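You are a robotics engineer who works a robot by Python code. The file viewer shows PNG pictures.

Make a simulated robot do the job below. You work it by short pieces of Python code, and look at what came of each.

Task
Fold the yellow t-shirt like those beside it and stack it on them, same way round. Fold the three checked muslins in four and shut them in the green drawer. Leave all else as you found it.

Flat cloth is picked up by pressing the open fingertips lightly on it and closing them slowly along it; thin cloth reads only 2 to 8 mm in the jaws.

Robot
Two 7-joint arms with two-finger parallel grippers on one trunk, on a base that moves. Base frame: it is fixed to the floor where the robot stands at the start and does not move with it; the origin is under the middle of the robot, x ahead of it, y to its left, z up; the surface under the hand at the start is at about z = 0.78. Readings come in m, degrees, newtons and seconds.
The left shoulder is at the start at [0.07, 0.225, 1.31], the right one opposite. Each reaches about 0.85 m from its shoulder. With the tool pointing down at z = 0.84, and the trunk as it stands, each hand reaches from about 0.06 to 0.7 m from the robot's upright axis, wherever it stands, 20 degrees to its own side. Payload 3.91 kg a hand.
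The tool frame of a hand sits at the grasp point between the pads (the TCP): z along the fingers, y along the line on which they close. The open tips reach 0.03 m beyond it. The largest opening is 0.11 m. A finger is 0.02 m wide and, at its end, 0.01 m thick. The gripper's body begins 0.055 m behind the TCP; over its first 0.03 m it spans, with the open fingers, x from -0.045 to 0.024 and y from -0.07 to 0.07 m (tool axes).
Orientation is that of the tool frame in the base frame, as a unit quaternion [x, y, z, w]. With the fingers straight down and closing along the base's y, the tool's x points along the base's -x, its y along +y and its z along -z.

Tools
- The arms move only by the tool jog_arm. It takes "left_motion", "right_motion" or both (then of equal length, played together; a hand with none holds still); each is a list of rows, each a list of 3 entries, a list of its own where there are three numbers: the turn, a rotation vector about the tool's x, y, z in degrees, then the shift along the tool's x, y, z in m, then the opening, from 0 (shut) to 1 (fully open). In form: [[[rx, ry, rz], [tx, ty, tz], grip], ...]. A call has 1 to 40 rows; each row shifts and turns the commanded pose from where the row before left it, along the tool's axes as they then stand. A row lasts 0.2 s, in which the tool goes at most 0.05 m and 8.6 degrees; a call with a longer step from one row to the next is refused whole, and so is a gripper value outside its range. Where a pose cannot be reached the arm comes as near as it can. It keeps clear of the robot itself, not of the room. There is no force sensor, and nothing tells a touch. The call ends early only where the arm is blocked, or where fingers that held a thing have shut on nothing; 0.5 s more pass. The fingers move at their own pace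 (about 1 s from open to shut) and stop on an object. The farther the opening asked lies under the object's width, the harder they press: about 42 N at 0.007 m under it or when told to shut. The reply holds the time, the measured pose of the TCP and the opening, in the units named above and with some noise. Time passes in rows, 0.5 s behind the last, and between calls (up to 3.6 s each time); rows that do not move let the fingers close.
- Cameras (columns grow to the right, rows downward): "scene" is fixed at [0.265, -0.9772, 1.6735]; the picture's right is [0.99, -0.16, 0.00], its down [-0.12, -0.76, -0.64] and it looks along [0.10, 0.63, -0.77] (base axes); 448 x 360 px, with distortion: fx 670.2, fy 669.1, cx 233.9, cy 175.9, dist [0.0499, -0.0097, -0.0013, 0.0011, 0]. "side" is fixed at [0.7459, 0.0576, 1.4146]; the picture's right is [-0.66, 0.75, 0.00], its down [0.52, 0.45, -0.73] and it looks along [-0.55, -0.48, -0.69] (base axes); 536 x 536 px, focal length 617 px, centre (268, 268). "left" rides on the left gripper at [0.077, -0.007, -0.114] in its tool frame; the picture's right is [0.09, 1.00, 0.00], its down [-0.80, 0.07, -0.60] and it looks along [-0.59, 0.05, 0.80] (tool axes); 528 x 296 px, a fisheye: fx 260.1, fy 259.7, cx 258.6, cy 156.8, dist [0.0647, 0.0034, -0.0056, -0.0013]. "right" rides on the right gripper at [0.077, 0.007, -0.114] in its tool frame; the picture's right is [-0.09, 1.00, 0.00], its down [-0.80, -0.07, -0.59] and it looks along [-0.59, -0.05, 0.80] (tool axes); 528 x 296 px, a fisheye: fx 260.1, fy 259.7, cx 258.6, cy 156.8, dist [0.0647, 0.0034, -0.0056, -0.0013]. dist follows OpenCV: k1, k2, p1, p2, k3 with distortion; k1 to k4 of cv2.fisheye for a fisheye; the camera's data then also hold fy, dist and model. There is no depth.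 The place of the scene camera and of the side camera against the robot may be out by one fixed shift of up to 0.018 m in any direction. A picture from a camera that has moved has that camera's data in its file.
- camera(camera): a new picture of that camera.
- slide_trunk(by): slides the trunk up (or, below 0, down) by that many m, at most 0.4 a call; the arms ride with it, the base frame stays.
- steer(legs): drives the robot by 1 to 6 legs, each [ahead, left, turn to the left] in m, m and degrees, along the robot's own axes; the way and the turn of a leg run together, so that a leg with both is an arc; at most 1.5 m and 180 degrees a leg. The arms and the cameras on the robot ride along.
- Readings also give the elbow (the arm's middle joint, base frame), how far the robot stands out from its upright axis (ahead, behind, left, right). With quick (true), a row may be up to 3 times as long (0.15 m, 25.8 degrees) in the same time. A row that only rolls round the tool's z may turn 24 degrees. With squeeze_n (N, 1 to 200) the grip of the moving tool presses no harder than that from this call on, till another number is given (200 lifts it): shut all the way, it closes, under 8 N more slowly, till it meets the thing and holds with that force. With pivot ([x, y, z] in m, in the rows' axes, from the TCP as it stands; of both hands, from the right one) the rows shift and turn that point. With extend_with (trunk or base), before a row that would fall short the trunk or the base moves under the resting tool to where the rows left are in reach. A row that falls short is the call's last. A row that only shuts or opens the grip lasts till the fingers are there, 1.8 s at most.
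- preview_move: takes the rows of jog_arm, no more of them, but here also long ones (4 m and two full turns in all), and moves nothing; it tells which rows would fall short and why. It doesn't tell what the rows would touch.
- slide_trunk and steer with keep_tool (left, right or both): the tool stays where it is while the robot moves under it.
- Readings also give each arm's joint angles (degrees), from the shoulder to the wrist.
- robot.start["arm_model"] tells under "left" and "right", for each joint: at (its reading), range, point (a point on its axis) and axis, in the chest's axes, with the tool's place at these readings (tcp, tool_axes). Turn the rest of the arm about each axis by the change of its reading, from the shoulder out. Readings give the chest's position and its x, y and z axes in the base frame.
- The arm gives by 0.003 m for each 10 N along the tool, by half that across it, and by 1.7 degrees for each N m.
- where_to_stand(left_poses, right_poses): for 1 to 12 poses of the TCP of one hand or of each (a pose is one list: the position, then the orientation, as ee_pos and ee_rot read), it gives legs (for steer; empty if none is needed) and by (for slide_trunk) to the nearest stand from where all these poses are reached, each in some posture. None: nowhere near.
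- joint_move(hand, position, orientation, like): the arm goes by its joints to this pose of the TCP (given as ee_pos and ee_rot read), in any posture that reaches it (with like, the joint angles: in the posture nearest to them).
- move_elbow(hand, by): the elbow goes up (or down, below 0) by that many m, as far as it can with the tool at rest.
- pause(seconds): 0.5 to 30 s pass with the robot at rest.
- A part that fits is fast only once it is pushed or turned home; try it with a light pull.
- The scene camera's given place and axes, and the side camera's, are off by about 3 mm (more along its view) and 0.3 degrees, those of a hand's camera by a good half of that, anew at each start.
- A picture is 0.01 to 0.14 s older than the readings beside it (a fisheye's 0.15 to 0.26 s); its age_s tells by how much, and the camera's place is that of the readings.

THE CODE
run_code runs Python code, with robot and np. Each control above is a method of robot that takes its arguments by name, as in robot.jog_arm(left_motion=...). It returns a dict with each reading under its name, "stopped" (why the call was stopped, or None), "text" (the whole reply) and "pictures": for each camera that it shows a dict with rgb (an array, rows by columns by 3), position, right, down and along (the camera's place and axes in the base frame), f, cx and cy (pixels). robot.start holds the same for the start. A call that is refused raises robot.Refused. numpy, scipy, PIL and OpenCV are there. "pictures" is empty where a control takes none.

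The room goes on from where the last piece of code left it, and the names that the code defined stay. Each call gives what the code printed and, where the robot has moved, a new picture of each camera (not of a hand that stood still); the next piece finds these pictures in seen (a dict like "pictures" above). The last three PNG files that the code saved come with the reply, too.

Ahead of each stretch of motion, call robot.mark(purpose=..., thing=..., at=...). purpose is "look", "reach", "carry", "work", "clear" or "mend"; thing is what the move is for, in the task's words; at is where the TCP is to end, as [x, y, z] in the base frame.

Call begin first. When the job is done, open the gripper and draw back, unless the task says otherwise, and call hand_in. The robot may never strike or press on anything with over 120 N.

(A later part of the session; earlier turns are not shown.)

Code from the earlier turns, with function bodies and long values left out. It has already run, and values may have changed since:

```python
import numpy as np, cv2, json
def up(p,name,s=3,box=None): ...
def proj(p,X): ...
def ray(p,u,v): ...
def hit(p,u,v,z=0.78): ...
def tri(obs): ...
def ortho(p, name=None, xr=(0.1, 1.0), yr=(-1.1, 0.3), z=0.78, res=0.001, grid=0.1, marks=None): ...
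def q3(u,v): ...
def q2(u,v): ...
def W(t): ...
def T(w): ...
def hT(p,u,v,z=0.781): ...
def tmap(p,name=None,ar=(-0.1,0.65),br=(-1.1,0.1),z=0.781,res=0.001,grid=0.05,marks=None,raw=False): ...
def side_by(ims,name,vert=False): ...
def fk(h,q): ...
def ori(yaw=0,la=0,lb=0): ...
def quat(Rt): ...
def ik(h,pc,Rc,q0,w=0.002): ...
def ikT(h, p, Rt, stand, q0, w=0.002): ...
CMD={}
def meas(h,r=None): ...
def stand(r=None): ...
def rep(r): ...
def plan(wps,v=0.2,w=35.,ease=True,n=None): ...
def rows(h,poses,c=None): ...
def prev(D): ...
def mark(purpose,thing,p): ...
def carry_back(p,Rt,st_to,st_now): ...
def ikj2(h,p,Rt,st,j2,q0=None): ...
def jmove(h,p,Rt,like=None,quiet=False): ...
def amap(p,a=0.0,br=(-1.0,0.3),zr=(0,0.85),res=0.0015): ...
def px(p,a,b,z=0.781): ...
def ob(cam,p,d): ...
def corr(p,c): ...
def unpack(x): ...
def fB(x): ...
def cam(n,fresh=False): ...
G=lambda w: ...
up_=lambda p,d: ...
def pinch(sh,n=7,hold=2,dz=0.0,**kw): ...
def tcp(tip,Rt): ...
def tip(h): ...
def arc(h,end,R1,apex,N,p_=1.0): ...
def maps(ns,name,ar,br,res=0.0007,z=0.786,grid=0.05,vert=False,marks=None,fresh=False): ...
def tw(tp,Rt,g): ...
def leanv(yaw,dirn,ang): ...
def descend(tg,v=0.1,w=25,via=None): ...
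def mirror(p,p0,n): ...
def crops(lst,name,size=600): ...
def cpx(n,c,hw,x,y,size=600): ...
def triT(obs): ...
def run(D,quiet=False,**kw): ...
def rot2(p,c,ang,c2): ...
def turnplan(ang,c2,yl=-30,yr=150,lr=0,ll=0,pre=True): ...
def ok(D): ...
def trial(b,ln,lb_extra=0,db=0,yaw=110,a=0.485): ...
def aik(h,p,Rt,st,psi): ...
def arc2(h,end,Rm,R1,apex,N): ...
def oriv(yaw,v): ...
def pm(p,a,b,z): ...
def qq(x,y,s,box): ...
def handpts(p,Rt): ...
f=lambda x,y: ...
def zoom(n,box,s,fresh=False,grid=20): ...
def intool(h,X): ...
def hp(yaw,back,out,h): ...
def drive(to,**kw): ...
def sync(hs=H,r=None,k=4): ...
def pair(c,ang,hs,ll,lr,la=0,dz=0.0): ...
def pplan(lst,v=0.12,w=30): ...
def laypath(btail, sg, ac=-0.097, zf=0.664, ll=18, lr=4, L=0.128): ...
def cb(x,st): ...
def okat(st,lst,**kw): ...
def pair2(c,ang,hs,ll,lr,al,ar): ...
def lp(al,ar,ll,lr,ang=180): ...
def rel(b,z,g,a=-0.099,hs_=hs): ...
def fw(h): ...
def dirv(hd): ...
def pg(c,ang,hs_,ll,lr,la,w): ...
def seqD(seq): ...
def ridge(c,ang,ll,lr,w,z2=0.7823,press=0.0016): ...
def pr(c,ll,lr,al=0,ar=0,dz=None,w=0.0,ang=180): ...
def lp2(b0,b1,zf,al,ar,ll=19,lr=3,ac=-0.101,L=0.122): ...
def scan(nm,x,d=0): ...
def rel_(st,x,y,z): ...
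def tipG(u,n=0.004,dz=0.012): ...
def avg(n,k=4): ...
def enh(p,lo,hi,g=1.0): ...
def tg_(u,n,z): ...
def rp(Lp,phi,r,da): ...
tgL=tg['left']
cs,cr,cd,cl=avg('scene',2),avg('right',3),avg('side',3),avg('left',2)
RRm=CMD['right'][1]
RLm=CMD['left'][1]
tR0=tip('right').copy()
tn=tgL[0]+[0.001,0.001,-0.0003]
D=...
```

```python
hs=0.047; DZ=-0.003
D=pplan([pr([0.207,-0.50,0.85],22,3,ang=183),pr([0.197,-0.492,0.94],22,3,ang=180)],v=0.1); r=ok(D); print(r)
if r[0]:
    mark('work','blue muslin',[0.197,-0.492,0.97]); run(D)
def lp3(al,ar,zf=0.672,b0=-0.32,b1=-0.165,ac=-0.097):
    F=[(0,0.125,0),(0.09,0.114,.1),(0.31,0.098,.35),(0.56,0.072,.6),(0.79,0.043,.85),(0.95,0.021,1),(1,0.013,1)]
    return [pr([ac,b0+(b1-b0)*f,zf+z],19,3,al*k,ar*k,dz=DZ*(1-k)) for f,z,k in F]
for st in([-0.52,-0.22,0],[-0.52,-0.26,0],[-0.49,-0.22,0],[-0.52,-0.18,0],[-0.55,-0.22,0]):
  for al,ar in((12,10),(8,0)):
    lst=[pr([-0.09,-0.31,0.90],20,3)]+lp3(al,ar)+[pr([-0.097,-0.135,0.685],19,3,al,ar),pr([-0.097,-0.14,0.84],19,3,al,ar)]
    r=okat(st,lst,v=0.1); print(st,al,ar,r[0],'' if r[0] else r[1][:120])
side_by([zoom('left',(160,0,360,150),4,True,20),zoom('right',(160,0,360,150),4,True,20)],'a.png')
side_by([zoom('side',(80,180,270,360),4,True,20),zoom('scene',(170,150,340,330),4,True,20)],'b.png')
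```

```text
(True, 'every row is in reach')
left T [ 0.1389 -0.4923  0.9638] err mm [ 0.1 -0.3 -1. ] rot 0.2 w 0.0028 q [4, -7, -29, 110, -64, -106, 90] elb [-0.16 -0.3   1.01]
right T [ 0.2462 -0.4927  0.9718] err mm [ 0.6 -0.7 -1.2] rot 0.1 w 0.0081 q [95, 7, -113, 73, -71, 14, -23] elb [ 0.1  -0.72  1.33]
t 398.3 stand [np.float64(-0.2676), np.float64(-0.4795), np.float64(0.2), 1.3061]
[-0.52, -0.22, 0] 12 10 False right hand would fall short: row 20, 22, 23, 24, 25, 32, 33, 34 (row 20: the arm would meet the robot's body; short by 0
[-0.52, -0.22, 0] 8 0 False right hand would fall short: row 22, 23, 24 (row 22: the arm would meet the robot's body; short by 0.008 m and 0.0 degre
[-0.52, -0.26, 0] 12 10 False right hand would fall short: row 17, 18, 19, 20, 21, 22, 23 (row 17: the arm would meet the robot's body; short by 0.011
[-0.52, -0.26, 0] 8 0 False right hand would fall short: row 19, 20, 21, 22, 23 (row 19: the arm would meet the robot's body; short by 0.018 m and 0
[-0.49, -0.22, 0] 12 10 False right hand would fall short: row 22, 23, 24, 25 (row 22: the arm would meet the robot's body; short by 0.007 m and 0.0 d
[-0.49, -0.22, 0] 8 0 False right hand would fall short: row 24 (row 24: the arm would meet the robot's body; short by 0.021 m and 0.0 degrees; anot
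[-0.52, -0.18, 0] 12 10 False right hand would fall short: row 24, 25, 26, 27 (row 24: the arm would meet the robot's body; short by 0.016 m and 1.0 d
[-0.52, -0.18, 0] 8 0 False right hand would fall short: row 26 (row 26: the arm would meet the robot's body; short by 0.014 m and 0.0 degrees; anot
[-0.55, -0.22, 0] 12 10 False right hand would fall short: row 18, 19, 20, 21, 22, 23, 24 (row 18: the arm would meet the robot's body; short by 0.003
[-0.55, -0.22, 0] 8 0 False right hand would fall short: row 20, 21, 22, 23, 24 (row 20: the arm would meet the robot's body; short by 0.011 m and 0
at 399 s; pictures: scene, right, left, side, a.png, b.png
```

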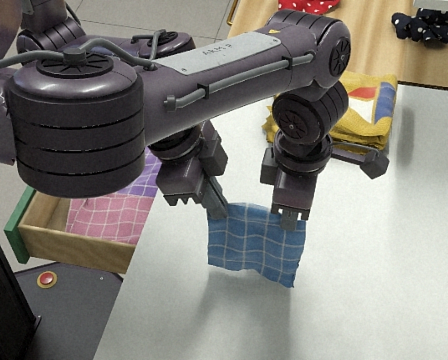

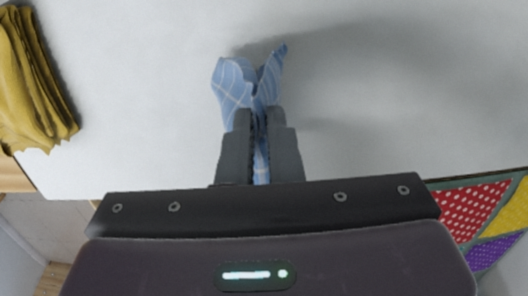

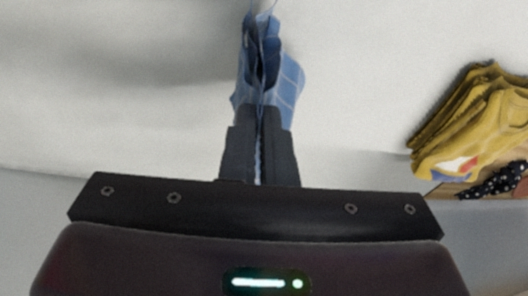

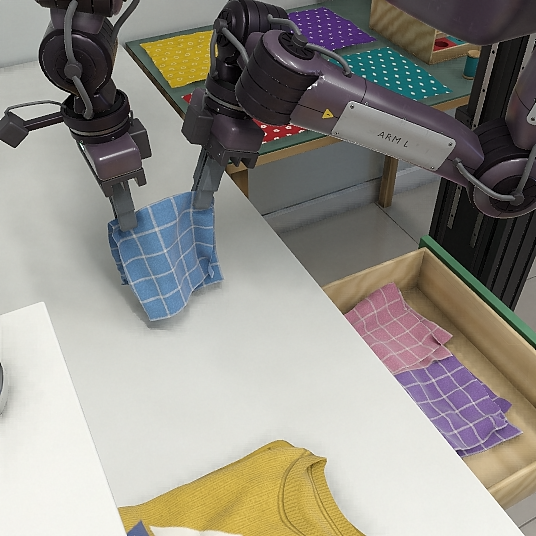

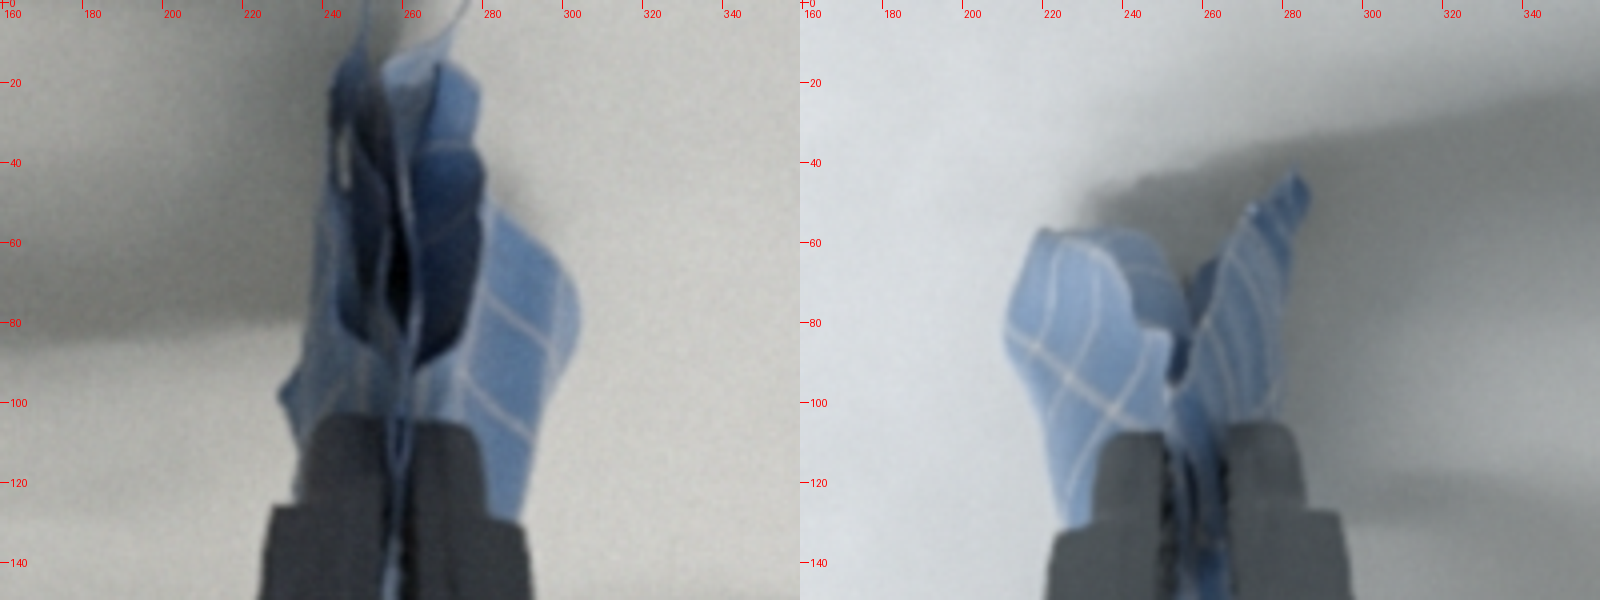

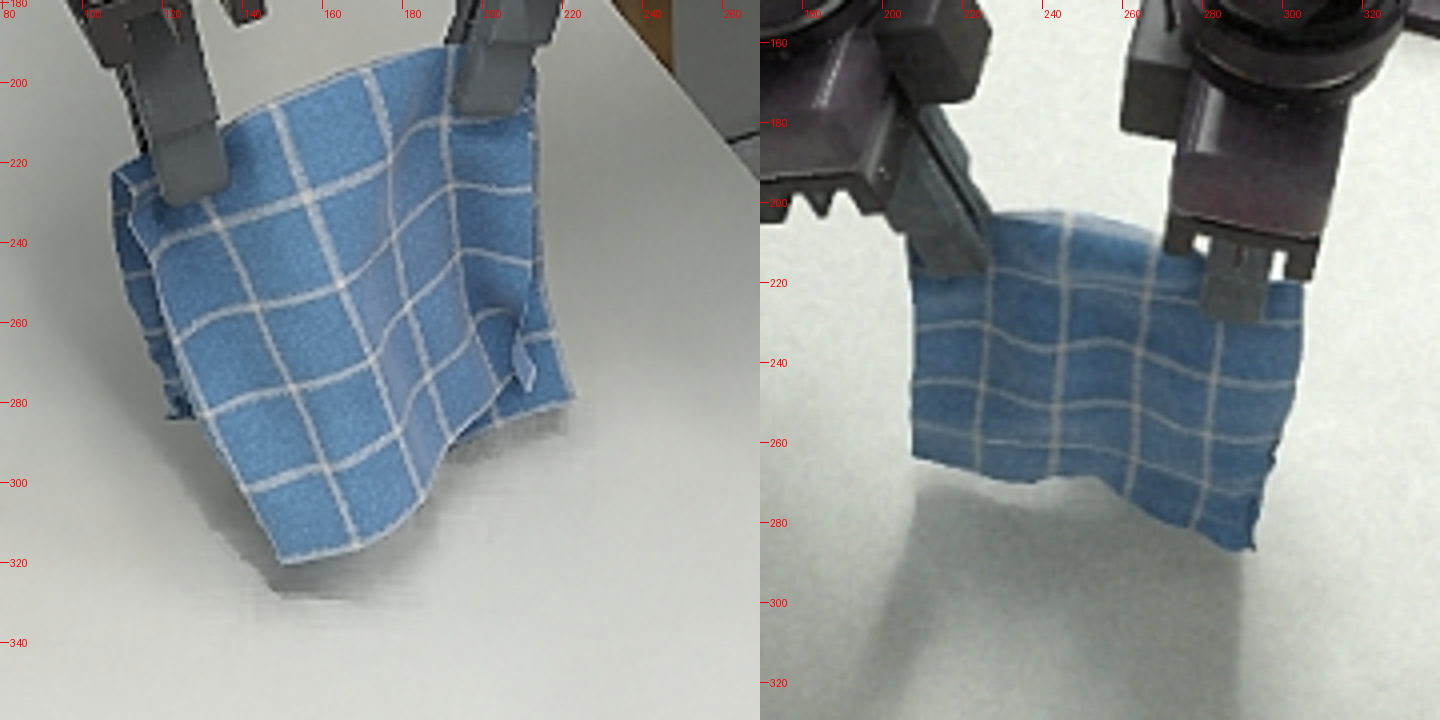

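```python
for st in([-0.46,-0.20,0],[-0.48,-0.17,0],[-0.50,-0.14,0],[-0.50,-0.27,12],[-0.48,-0.30,18],[-0.50,-0.24,12]):
  for al,ar in((12,8),(8,0),(6,-4)):
    lst=[pr([-0.09,-0.31,0.90],20,3)]+lp3(al,ar)+[pr([-0.097,-0.135,0.685],19,3,al,ar),pr([-0.097,-0.15,0.84],19,3,al,ar)]
    r=okat(st,lst,v=0.1); print(st,al,ar,r[0],'' if r[0] else r[1][:100])
```

```text
[-0.46, -0.2, 0] 12 8 False right hand would fall short: row 26, 27 (row 26: the arm would meet the robot's body; short by 0.004
[-0.46, -0.2, 0] 8 0 True 
[-0.46, -0.2, 0] 6 -4 True 
[-0.48, -0.17, 0] 12 8 False right hand would fall short: row 27 (row 27: the arm would meet the robot's body; short by 0.008 m a
[-0.48, -0.17, 0] 8 0 True 
[-0.48, -0.17, 0] 6 -4 True 
[-0.5, -0.14, 0] 12 8 False left hand would fall short: row 10, 11, 12, 13, 14 (row 10: the arm would meet the robot's body; sho
[-0.5, -0.14, 0] 8 0 False left hand would fall short: row 10, 11, 12, 13, 14 (row 10: the arm would meet the robot's body; sho
[-0.5, -0.14, 0] 6 -4 False left hand would fall short: row 10, 11, 12, 13, 14 (row 10: the arm would meet the robot's body; sho
[-0.5, -0.27, 12] 12 8 False right hand would fall short: row 26, 27, 28 (row 26: the arm would meet the robot's body; short by 0
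[-0.5, -0.27, 12] 8 0 False right hand would fall short: row 28 (row 28: the arm would meet the robot's body; short by 0.005 m a
[-0.5, -0.27, 12] 6 -4 True 
[-0.48, -0.3, 18] 12 8 False right hand would fall short: row 28, 29 (row 28: the arm would meet the robot's body; short by 0.022
[-0.48, -0.3, 18] 8 0 True 
[-0.48, -0.3, 18] 6 -4 True 
[-0.5, -0.24, 12] 12 8 False right hand would fall short: row 29 (row 29: the arm would meet the robot's body; short by 0.017 m a
[-0.5, -0.24, 12] 8 0 True 
[-0.5, -0.24, 12] 6 -4 True
at 399 s; pictures: scene, side
```

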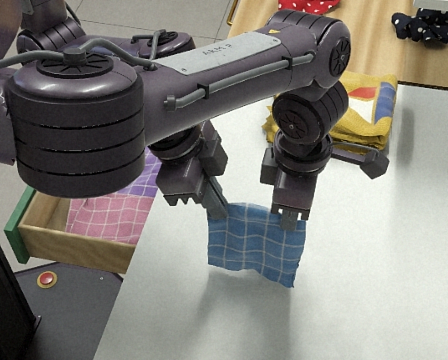

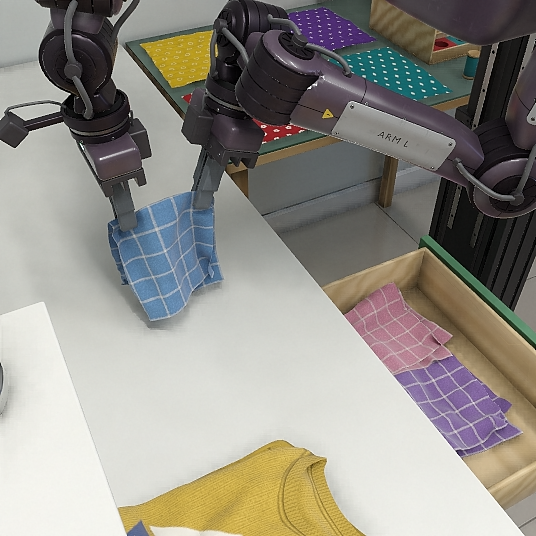

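```python
st=[-0.475,-0.185,0]
mark('carry','blue muslin',[-0.097,-0.165,0.715])
drive(st); sync()
D=pplan([pr([-0.075,-0.27,0.90],20,3,2,0),pr([-0.097,-0.318,0.812],19,3,3,0)],v=0.13); r=ok(D); print(r)
if r[0]: run(D)
side_by([zoom('left',(120,0,400,150),3,True,20),zoom('right',(120,0,400,150),3,True,20)],'a.png')
side_by([zoom('side',(340,270,536,470),4,True,20),zoom('scene',(40,90,200,260),4,True,20)],'b.png')
```

```text
left T [-0.0683 -0.1983  0.964 ] err mm [ 4.3 -5.1 -0.8] rot 0.3 w 0.0028 q [4, -7, -29, 110, -64, -106, 90] elb [-0.37 -0.    1.01]
right T [ 0.0388 -0.1984  0.9722] err mm [ 4.6 -4.6 -0.8] rot 0.4 w 0.0081 q [95, 7, -113, 73, -72, 14, -23] elb [-0.11 -0.42  1.33]
t 402.1 stand [np.float64(-0.4789), np.float64(-0.1786), np.float64(-0.1), 1.3061]
(True, 'every row is in reach')
left T [-0.1532 -0.3164  0.8383] err mm [0.6 0.1 1. ] rot 0.2 w 0.0028 q [24, 1, -72, 87, -49, -82, 121] elb [-0.28  0.03  1.04]
right T [-0.0477 -0.3189  0.8462] err mm [ 0.7 -0.9  1.2] rot 0.2 w 0.0081 q [84, 28, -121, 93, -58, -4, -26] elb [-0.14 -0.53  1.27]
t 406.2 stand [np.float64(-0.4789), np.float64(-0.1786), np.float64(-0.1), 1.3082]
at 407 s; pictures: scene, right, left, side, a.png, b.png
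```

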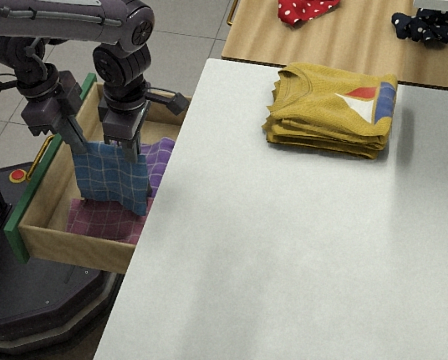

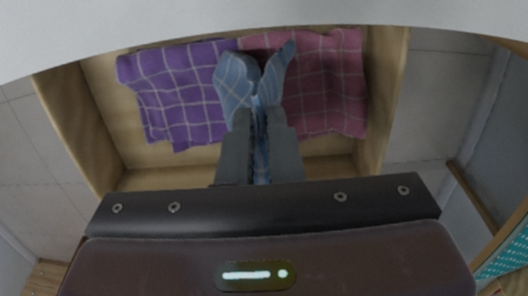

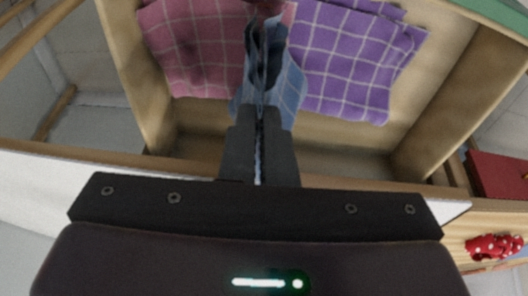

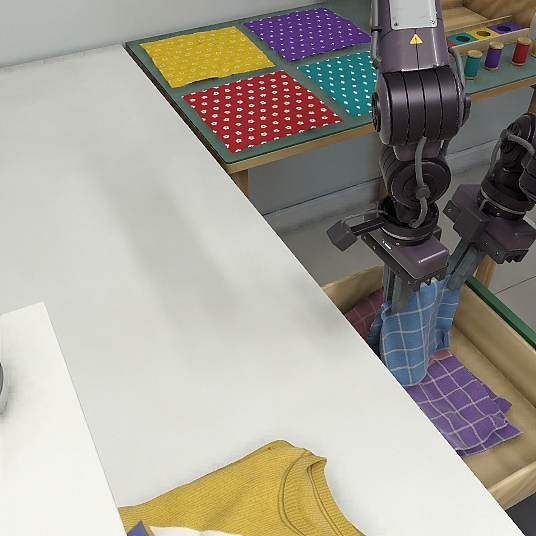

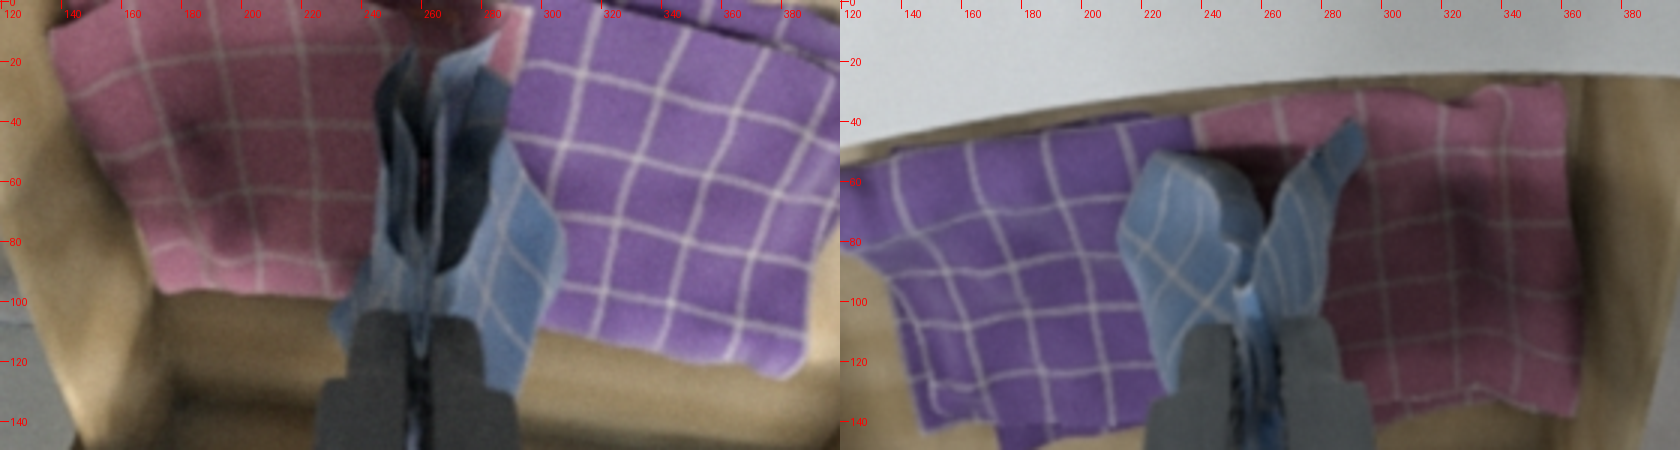

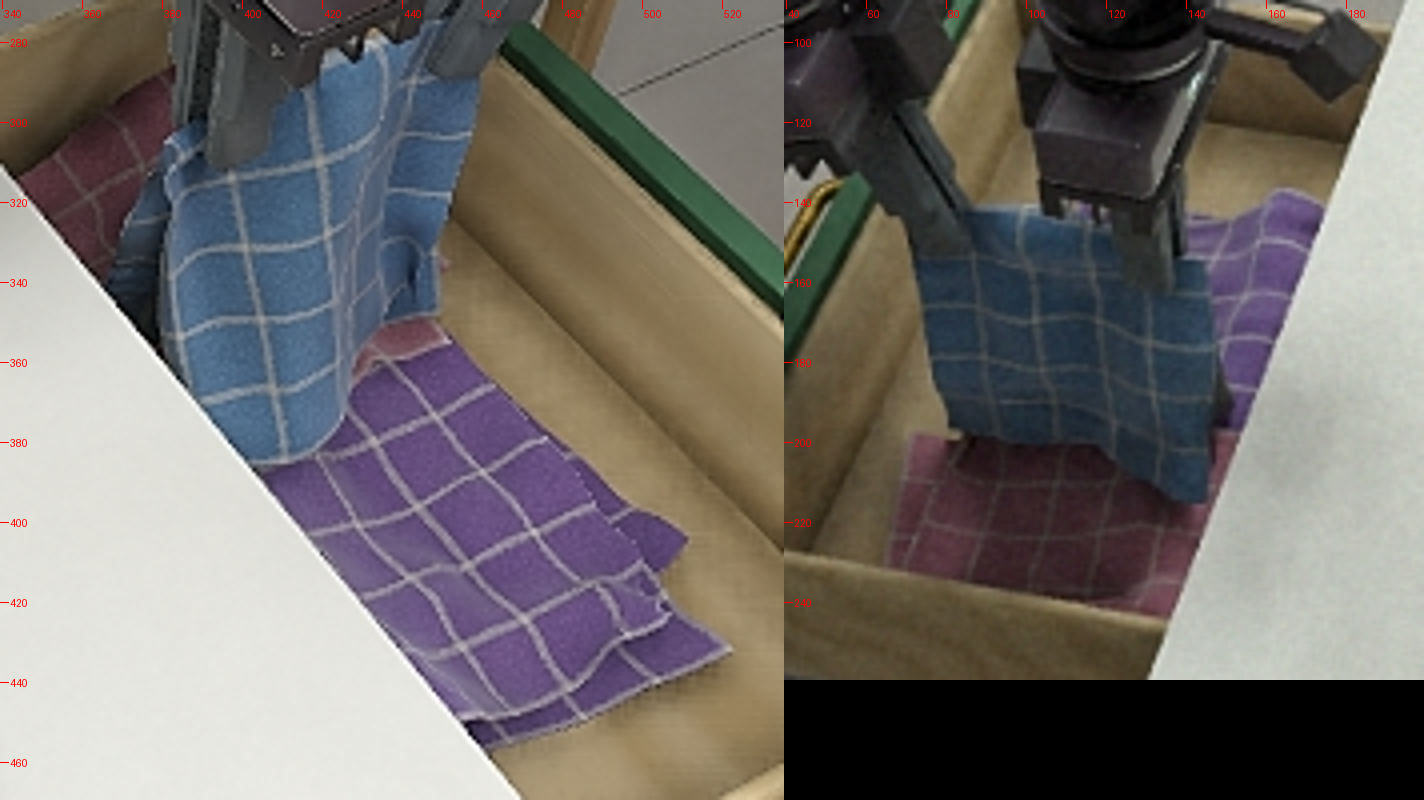

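```python
al,ar=8,0
pts=[(-0.322,0.796,.4),(-0.309,0.785,.45),(-0.274,0.768,.6),(-0.234,0.743,.75),(-0.196,0.715,.9),(-0.170,0.695,1),(-0.162,0.688,1)]
lst=[pr([-0.097,b,z],19,3,al*k,ar*k,dz=-0.003) for b,z,k in pts]
D=pplan(lst,v=0.09); r=ok(D); print(r,len(D['left']))
for k in(0,1):
    P=handpts(*lst[-1][k][:2]); print(P[:8][P[:8,2]<0.775].round(3).tolist(),P[8:][np.argmin(P[8:,2])].round(3))
if r[0]: run(D)
side_by([zoom('side',(340,290,536,490),4,True,20),zoom('scene',(40,90,200,260),4,True,20)],'b.png')
```

```text
(True, 'every row is in reach') 14
[[-0.127, -0.08, 0.77], [-0.196, -0.22, 0.766], [-0.193, -0.082, 0.747]] [-0.286 -0.118  0.758]
[[-0.022, -0.092, 0.775], [-0.022, -0.232, 0.775]] [ 0.066 -0.132  0.805]
left T [-0.1538 -0.1581  0.7134] err mm [-0.  -0.2  0.3] rot 0.3 w 0.0028 q [39, 28, -104, 92, -18, -51, 119] elb [-0.24  0.16  1.09]
right T [-0.0484 -0.1631  0.7218] err mm [ 0.  -1.1  0.8] rot 0.1 w 0.0081 q [64, -6, -122, 50, -53, -1, -27] elb [-0.15 -0.36  1.17]
t 410.6 stand [np.float64(-0.4789), np.float64(-0.1786), np.float64(-0.1), 1.3067]
at 411 s; pictures: scene, right, left, side, b.png
```

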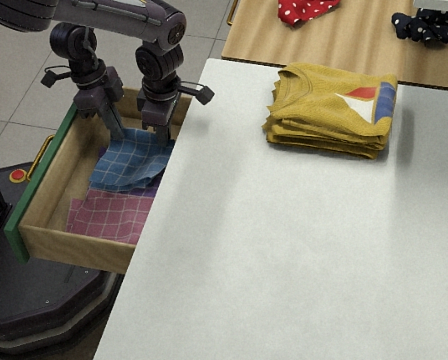

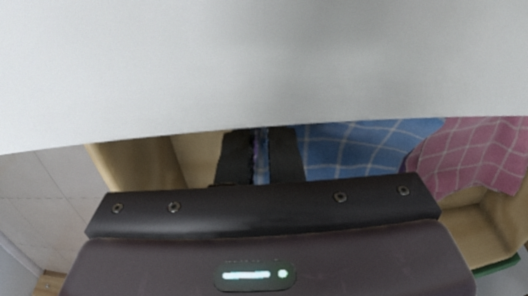

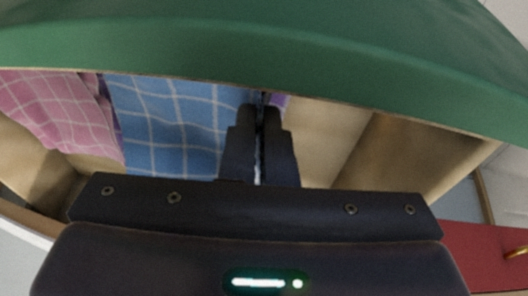

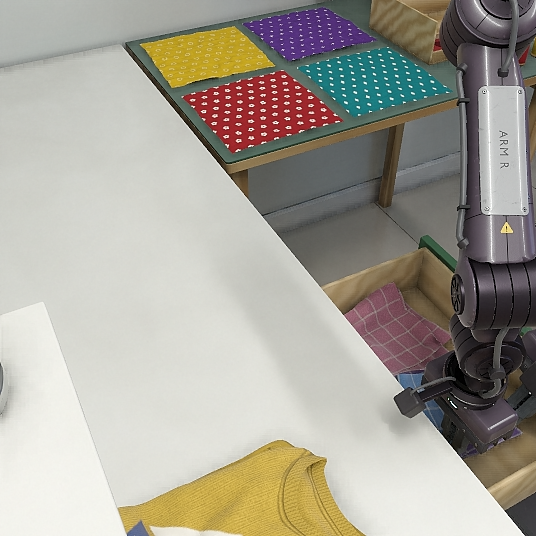

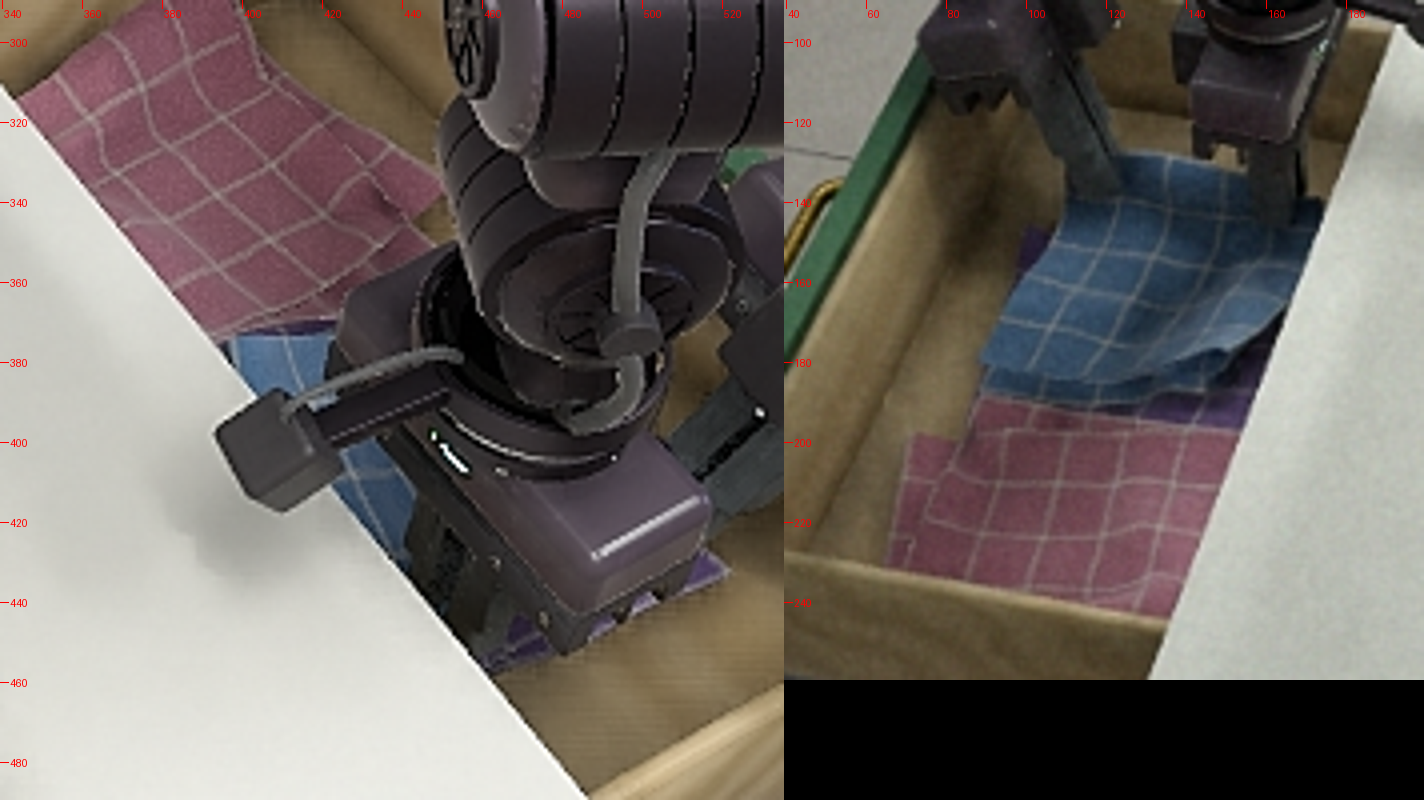

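```python
seq=[pr([-0.097,b,z],19,3,al_,0,dz=-0.002,w=w) for b,z,al_,w in((-0.161,0.687,7,0.012),(-0.159,0.687,6,0.018),(-0.156,0.687,5,0.022),(-0.151,0.687,4,0.022),(-0.144,0.688,4,0.022),(-0.137,0.691,4,0.022),(-0.132,0.701,4,0.022),(-0.133,0.723,4,0.022),(-0.14,0.758,4,0.022),(-0.152,0.798,4,0.022),(-0.166,0.83,3,0.022),(-0.175,0.85,3,0.022))]
D=seqD(seq); r=ok(D); print(r,min(handpts(*s[0][:2])[:8,2].min() for s in seq).round(3))
if r[0]:
    mark('clear','blue muslin',[-0.097,-0.175,0.88]); run(D)
    maps(['right','left','scene','side'],'a.png',(-0.22,0.02),(-0.33,-0.10),res=0.0005,z=0.68,grid=0.05,fresh=True)
    side_by([zoom('scene',(75,110,190,215),7,True,20),zoom('side',(375,335,536,475),5,True,20)],'b.png')
```

```text
(True, 'every row is in reach') 0.749
left T [-0.1547 -0.1732  0.8771] err mm [-0.9  0.2  0.8] rot 0.4 w 0.0218 q [4, 12, -42, 112, -84, -89, 128] elb [-0.38  0.09  1.01]
right T [-0.0492 -0.1763  0.8827] err mm [-0.8 -1.3  0.7] rot 0.1 w 0.0221 q [83, 7, -112, 83, -67, -1, -14] elb [-0.11 -0.43  1.26]
t 414.4 stand [np.float64(-0.4789), np.float64(-0.1785), np.float64(-0.1), 1.3057]
at 414 s; pictures: scene, right, left, side, a.png, b.png
```

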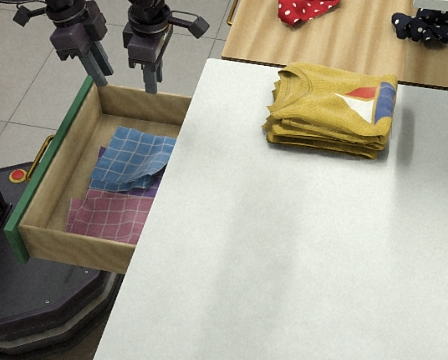

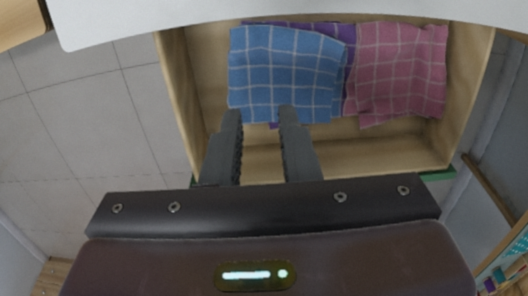

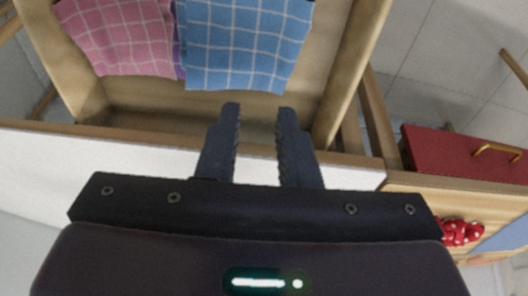

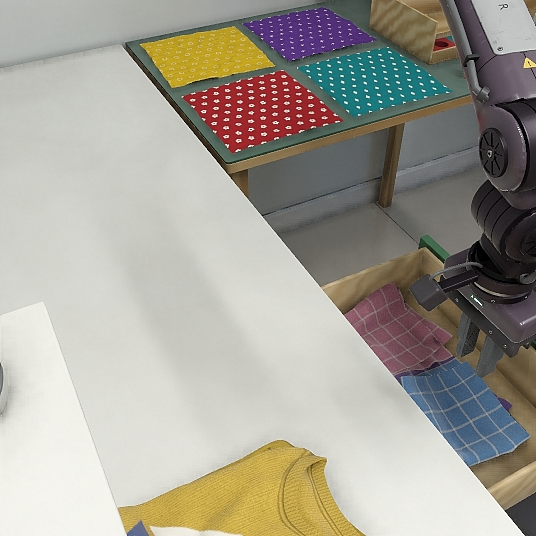

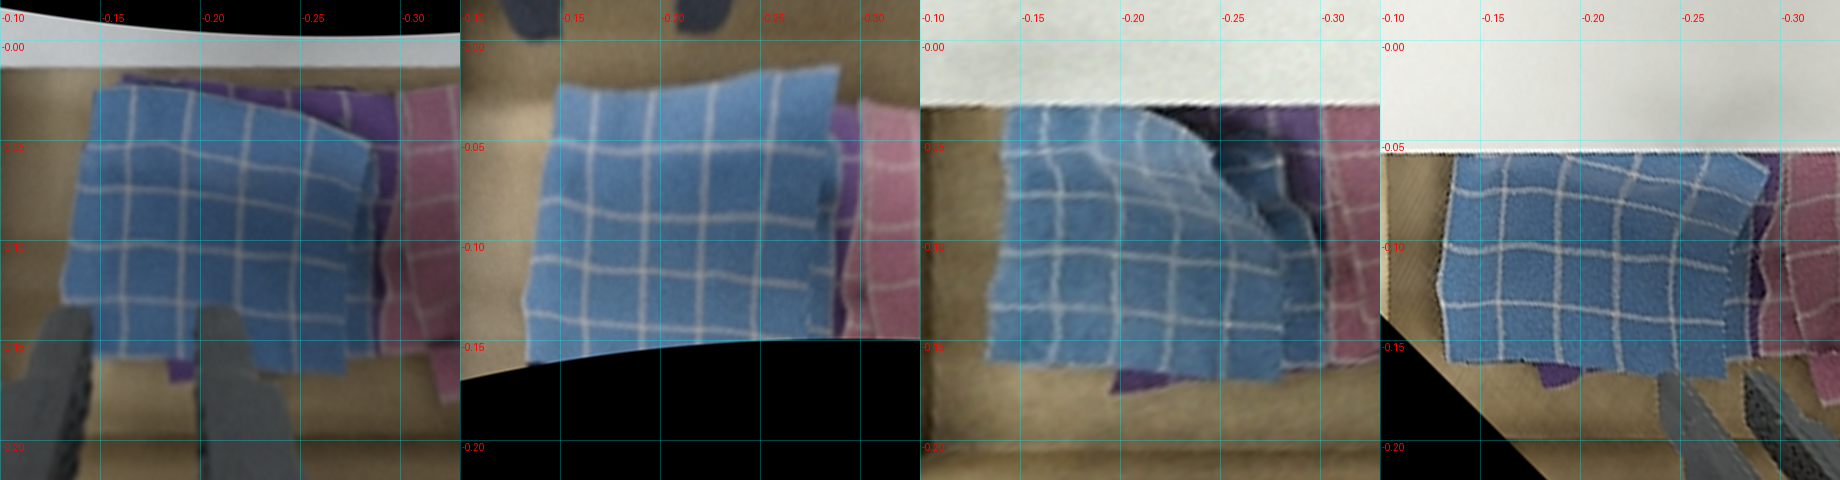

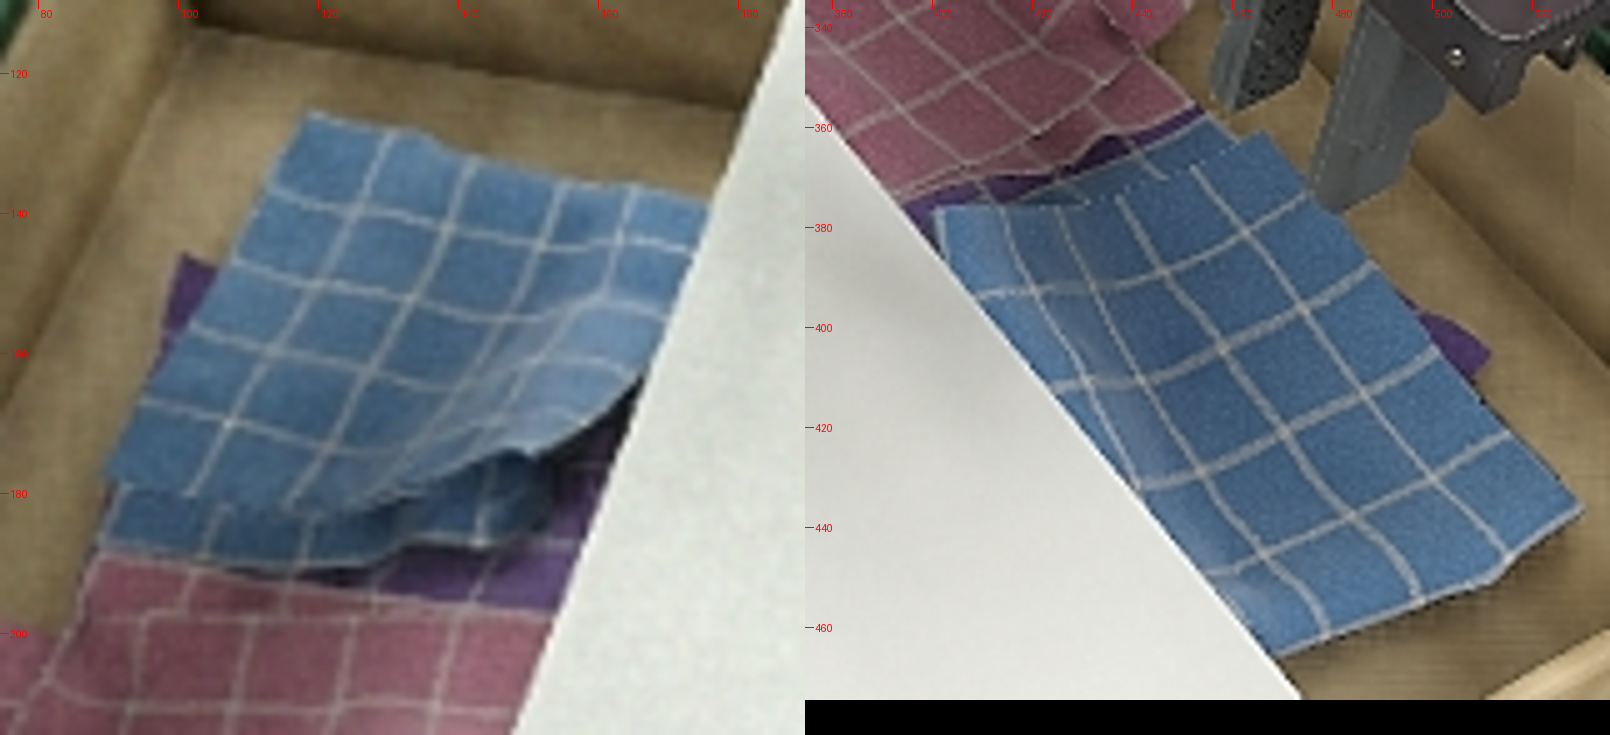

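```python
cs,cr,cd,cl=avg('scene',2),avg('right',3),avg('side',2),avg('left',2)
print(triT([(cs,148,174),(cr,346,45),(cl,186,89),(cd,401,376)]))
print(triT([(cr,346,45),(cl,186,89)]))
side_by([zoom(enh(cr,5,200),(215,10,375,135),6,False,10),zoom(enh(cl,5,230),(160,0,320,125),6,False,10)],'a.png')
```

```text
(array([-0.0456, -0.2747,  0.7157]), array([0.0027, 0.0021, 0.0014, 0.0006]))
(array([-0.0438, -0.2749,  0.714 ]), array([0.0008, 0.0008]))
at 414 s; pictures: a.png
```

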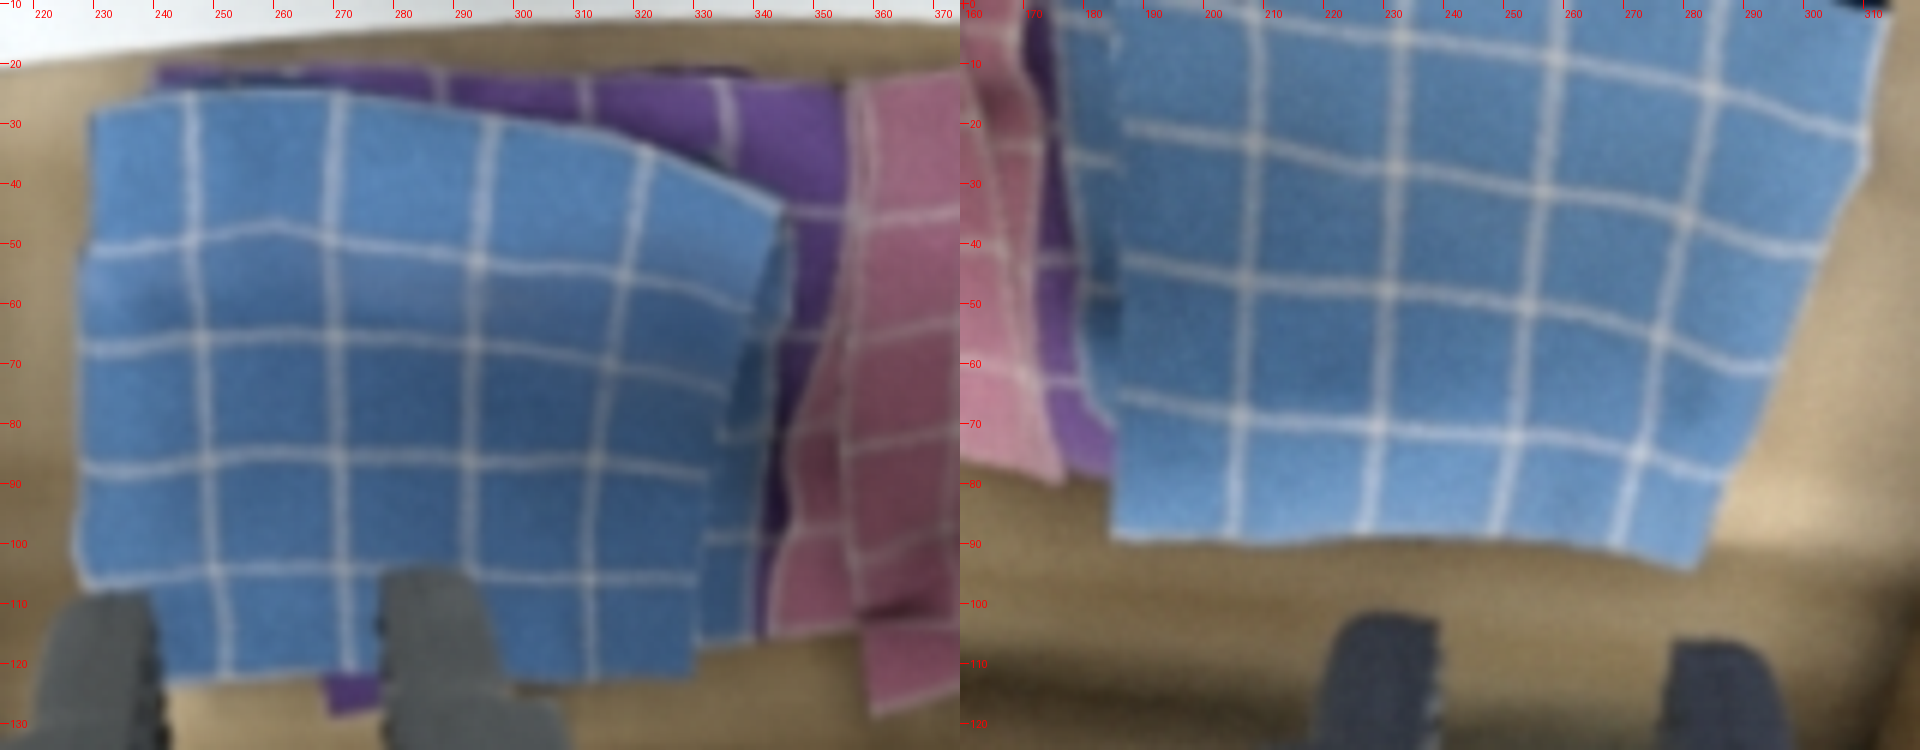

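```python
side_by([zoom(enh(cr,5,200),(340,10,470,140),6,False,10),zoom(enh(cl,5,230),(40,0,190,95),6,False,10)],'a.png')
print('pink near ridge',triT([(cd,393.5,282),(cr,443,118)]))
print('pink far ridge',triT([(cl,99,77),(cr,448,25)]))
print('blue far ridge',triT([(cl,281.5,94),(cr,230,28)]))
print('blue far 2',triT([(cl,249,88.5),(cr,271,25.5)]),triT([(cl,227.5,88.5),(cr,296,29)]),triT([(cl,205,89),(cr,322,34.5)]))
print('blue near',triT([(cd,467,361),(cr,330,122.5),(cs,89,177)]),triT([(cd,530,436),(cs,118.5,126)]))
print('blue mid',triT([(cl,230.5,48),(cr,293,66.5)]),triT([(cl,207,46),(cr,316,69.5)]))
```

```text
pink near ridge (array([-0.135 , -0.4208,  0.731 ]), array([0.0001, 0.0001]))
pink far ridge (array([-0.0221, -0.4366,  0.6734]), array([0.0002, 0.0002]))
blue far ridge (array([-0.024 , -0.1486,  0.6814]), array([0.0009, 0.0009]))
blue far 2 (array([-0.0259, -0.1955,  0.6799]), array([0.0001, 0.0001])) (array([-0.0298, -0.2238,  0.6894]), array([0.0003, 0.0003])) (array([-0.0349, -0.2519,  0.7005]), array([0.0006, 0.0006]))
blue near (array([-0.1725, -0.2743,  0.6744]), array([0.0011, 0.0016, 0.0005])) (array([-0.1601, -0.1337,  0.6795]), array([0.0004, 0.0004]))
blue mid (array([-0.0829, -0.222 ,  0.6707]), array([0.0011, 0.0011])) (array([-0.0866, -0.2511,  0.6762]), array([0.001, 0.001]))
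at 414 s; pictures: a.png
```

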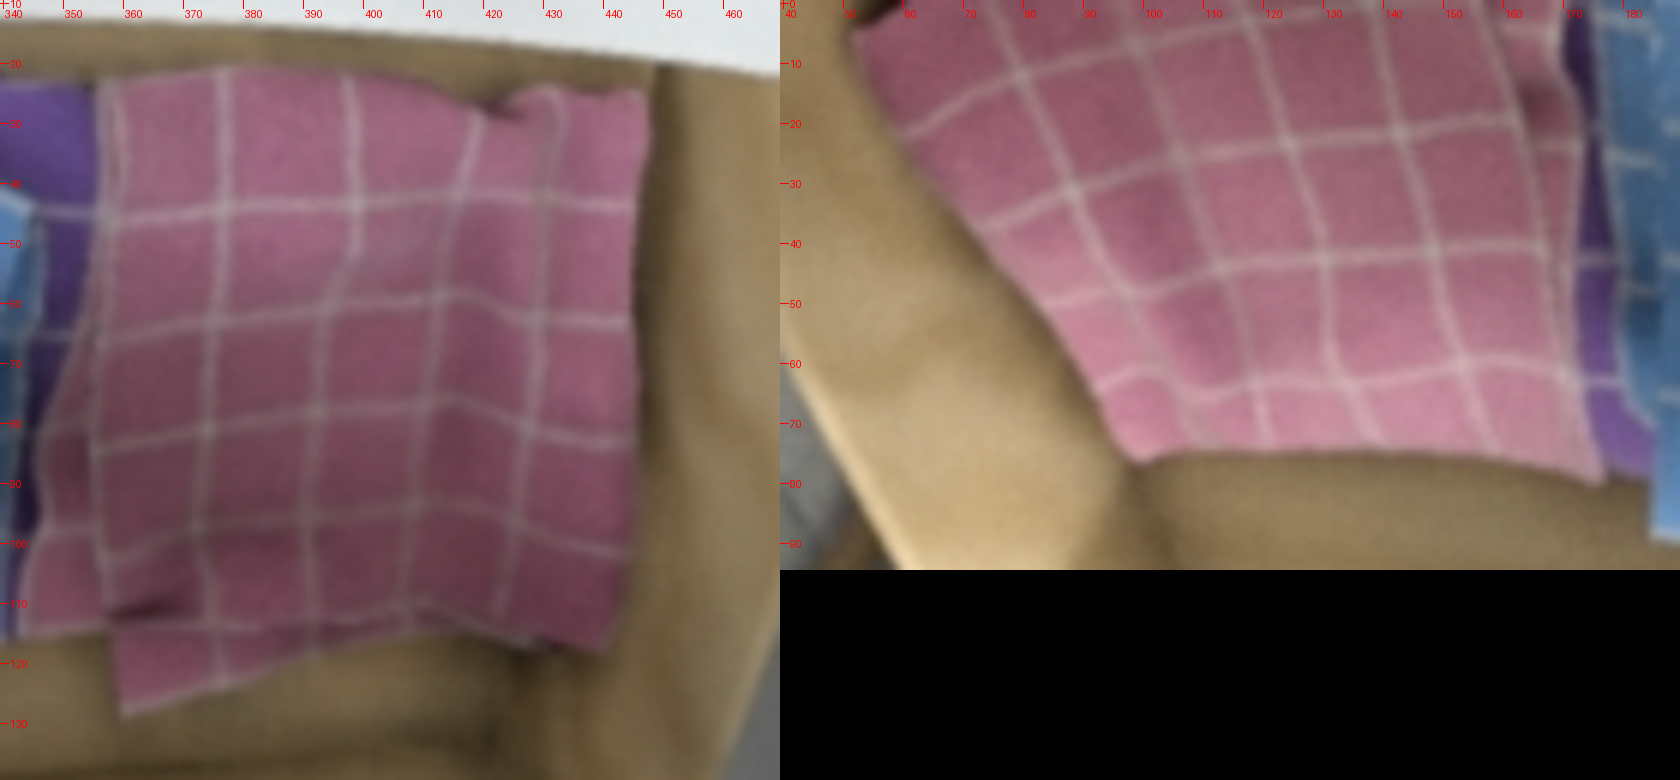

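```python
print(triT([(cd,393.5,282),(cr,440,118),(cl,52,5)]))
print(triT([(cr,440,118),(cl,52,5)]), triT([(cd,393.5,282),(cl,52,5)]))
print(triT([(cr,444,102),(cl,60,22)]),triT([(cr,445,83),(cl,74,38)]))
```

```text
(array([-0.1593, -0.4477,  0.6954]), array([0.001 , 0.0011, 0.0002]))
(array([-0.159 , -0.4486,  0.6941]), array([0.0004, 0.0004])) (array([-0.1598, -0.4471,  0.6963]), array([0.0002, 0.0002]))
(array([-0.1324, -0.4486,  0.6917]), array([0.0004, 0.0004])) (array([-0.103 , -0.4423,  0.6868]), array([0.0011, 0.0011]))
at 414 s; pictures: none, as the robot has not moved
```

```python
BAR=np.array([-0.277,-0.267,0.70])
def pushpose(abar,yaw,ln,g=0.0,b=-0.267):
    Rt=ori(yaw,-ln,0); n=np.array([np.cos(np.radians(ln)),0,np.sin(np.radians(ln))])
    P=np.array([abar,b,0.70])-0.0155*n; return tw(P+0.016*Rt[:,2],Rt,g)
RPt=ori(180,3,0); pat=np.array([-0.055,-0.258,0.669])
Lrest=tw([-0.20,-0.02,0.90],ori(-20,-19,6),G(0.06))
wl=[tw([-0.17,-0.10,0.875],ori(-10,-19,4),G(0.04)),Lrest,Lrest,Lrest,Lrest,Lrest,Lrest,Lrest]
for yaw,ln in((180,20),(180,30),(90,20),(90,30),(135,25)):
    pp=pushpose(-0.295,yaw,ln,G(0.012))
    wr=[tw(up_(pat,0.10)+[0,0.01,0],RPt,G(0.022)),tw(pat,RPt,G(0.022)),tw(up_(pat,0.10),RPt,G(0.022)),tw([-0.20,-0.267,0.81],ori((180+yaw)/2,-ln/2,0),G(0.015)),(pp[0]+[0,0,0.08],pp[1],pp[2]),pp,pushpose(-0.16,yaw,ln,G(0.012)),pushpose(-0.03,yaw,ln,G(0.012))]
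    D=plan({'left':wl,'right':wr},v=0.15,w=40); r=ok(D); print(yaw,ln,len(D['right']),r[0],'' if r[0] else r[1][:170])
```

```text
180 20 36 True 
180 30 36 False right hand would fall short: row 22 (row 22: joint 3, 5 at its end (1 is at the shoulder); short by 0.016 m and 2.0 degrees; another posture of the arm reaches the last p
90 20 39 True 
90 30 39 False right hand would fall short: row 28 (row 28: joint 3 at its end (1 is at the shoulder); short by 0.004 m and 0.0 degrees; another posture of the arm reaches the last pose
135 25 36 True
at 414 s; pictures: scene, side
```

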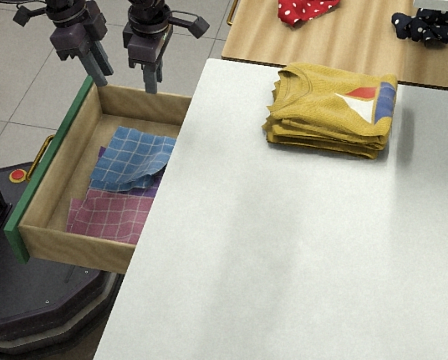

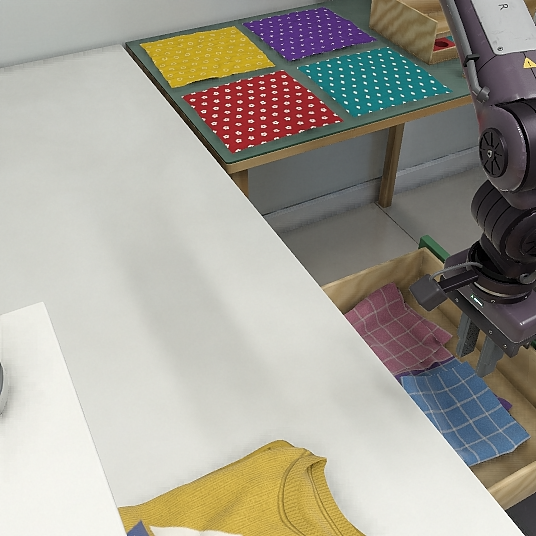

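```python
pat=np.array([-0.052,-0.253,0.669])
D=plan({'left':[tw([-0.175,-0.09,0.88],ori(-10,-19,4),G(0.04)),Lrest],'right':[tw(up_(pat,0.085)+[0,0.012,0],RPt,G(0.022)),tw(up_(pat,0.012),RPt,G(0.022))]},v=0.13,w=30)
ext=[tw(up_(pat,z),RPt,G(0.022)) for z in(0.004,0.0,0.0,0.004,0.018,0.045,0.08,0.115,0.14)]
D['right']+=ext; D['left']+=[D['left'][-1]]*len(ext); r=ok(D); print(r,len(D['left']))
if r[0]:
    mark('work','blue muslin',tcp(pat,RPt)); run(D)
    cs,cr,cd=avg('scene',2),avg('right',2),avg('side',2)
    side_by([zoom(cs,(75,110,190,215),7,False,20),zoom(enh(cr,5,200),(140,0,330,150),5,False,20)],'b.png')
    zoom(cd,(335,270,536,475),4,False,20).save('a.png')
```

```text
(True, 'every row is in reach') 18
left T [-0.2097 -0.0162  0.9284] err mm [0.1 0.8 0.2] rot 0.4 w 0.0608 q [-38, 7, 6, 143, -72, -74, 56] elb [-0.58  0.08  1.06]
right T [-0.0506 -0.2536  0.8389] err mm [-0.2 -0.6 -0.1] rot 0.1 w 0.0221 q [80, 18, -116, 87, -61, -5, -22] elb [-0.12 -0.49  1.25]
t 419.1 stand [np.float64(-0.4789), np.float64(-0.1786), np.float64(-0.1), 1.3063]
Traceback (most recent call last):
  File "code191", line 8, in <module>
    side_by([zoom(cs,(75,110,190,215),7,False,20),zoom(enh(cr,5,200),(140,0,330,150),5,False,20)],'b.png')
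             ~~~~^^^^^^^^^^^^^^^^^^^^^^^^^^^^^^^^
  File "code69", line 4, in zoom
    I=Image.fromarray(np.asarray(p['rgb'])).crop(box).resize(((box[2]-box[0])*s,(box[3]-box[1])*s),Image.BICUBIC); Dr=ImageDraw.Draw(I,'RGBA')
      ~~~~~~~~~~~~~~~^^^^^^^^^^^^^^^^^^^^^^
TypeError: Cannot handle this data type: (1, 1, 3), <f8
at 419 s; pictures: scene, right, left, side
```

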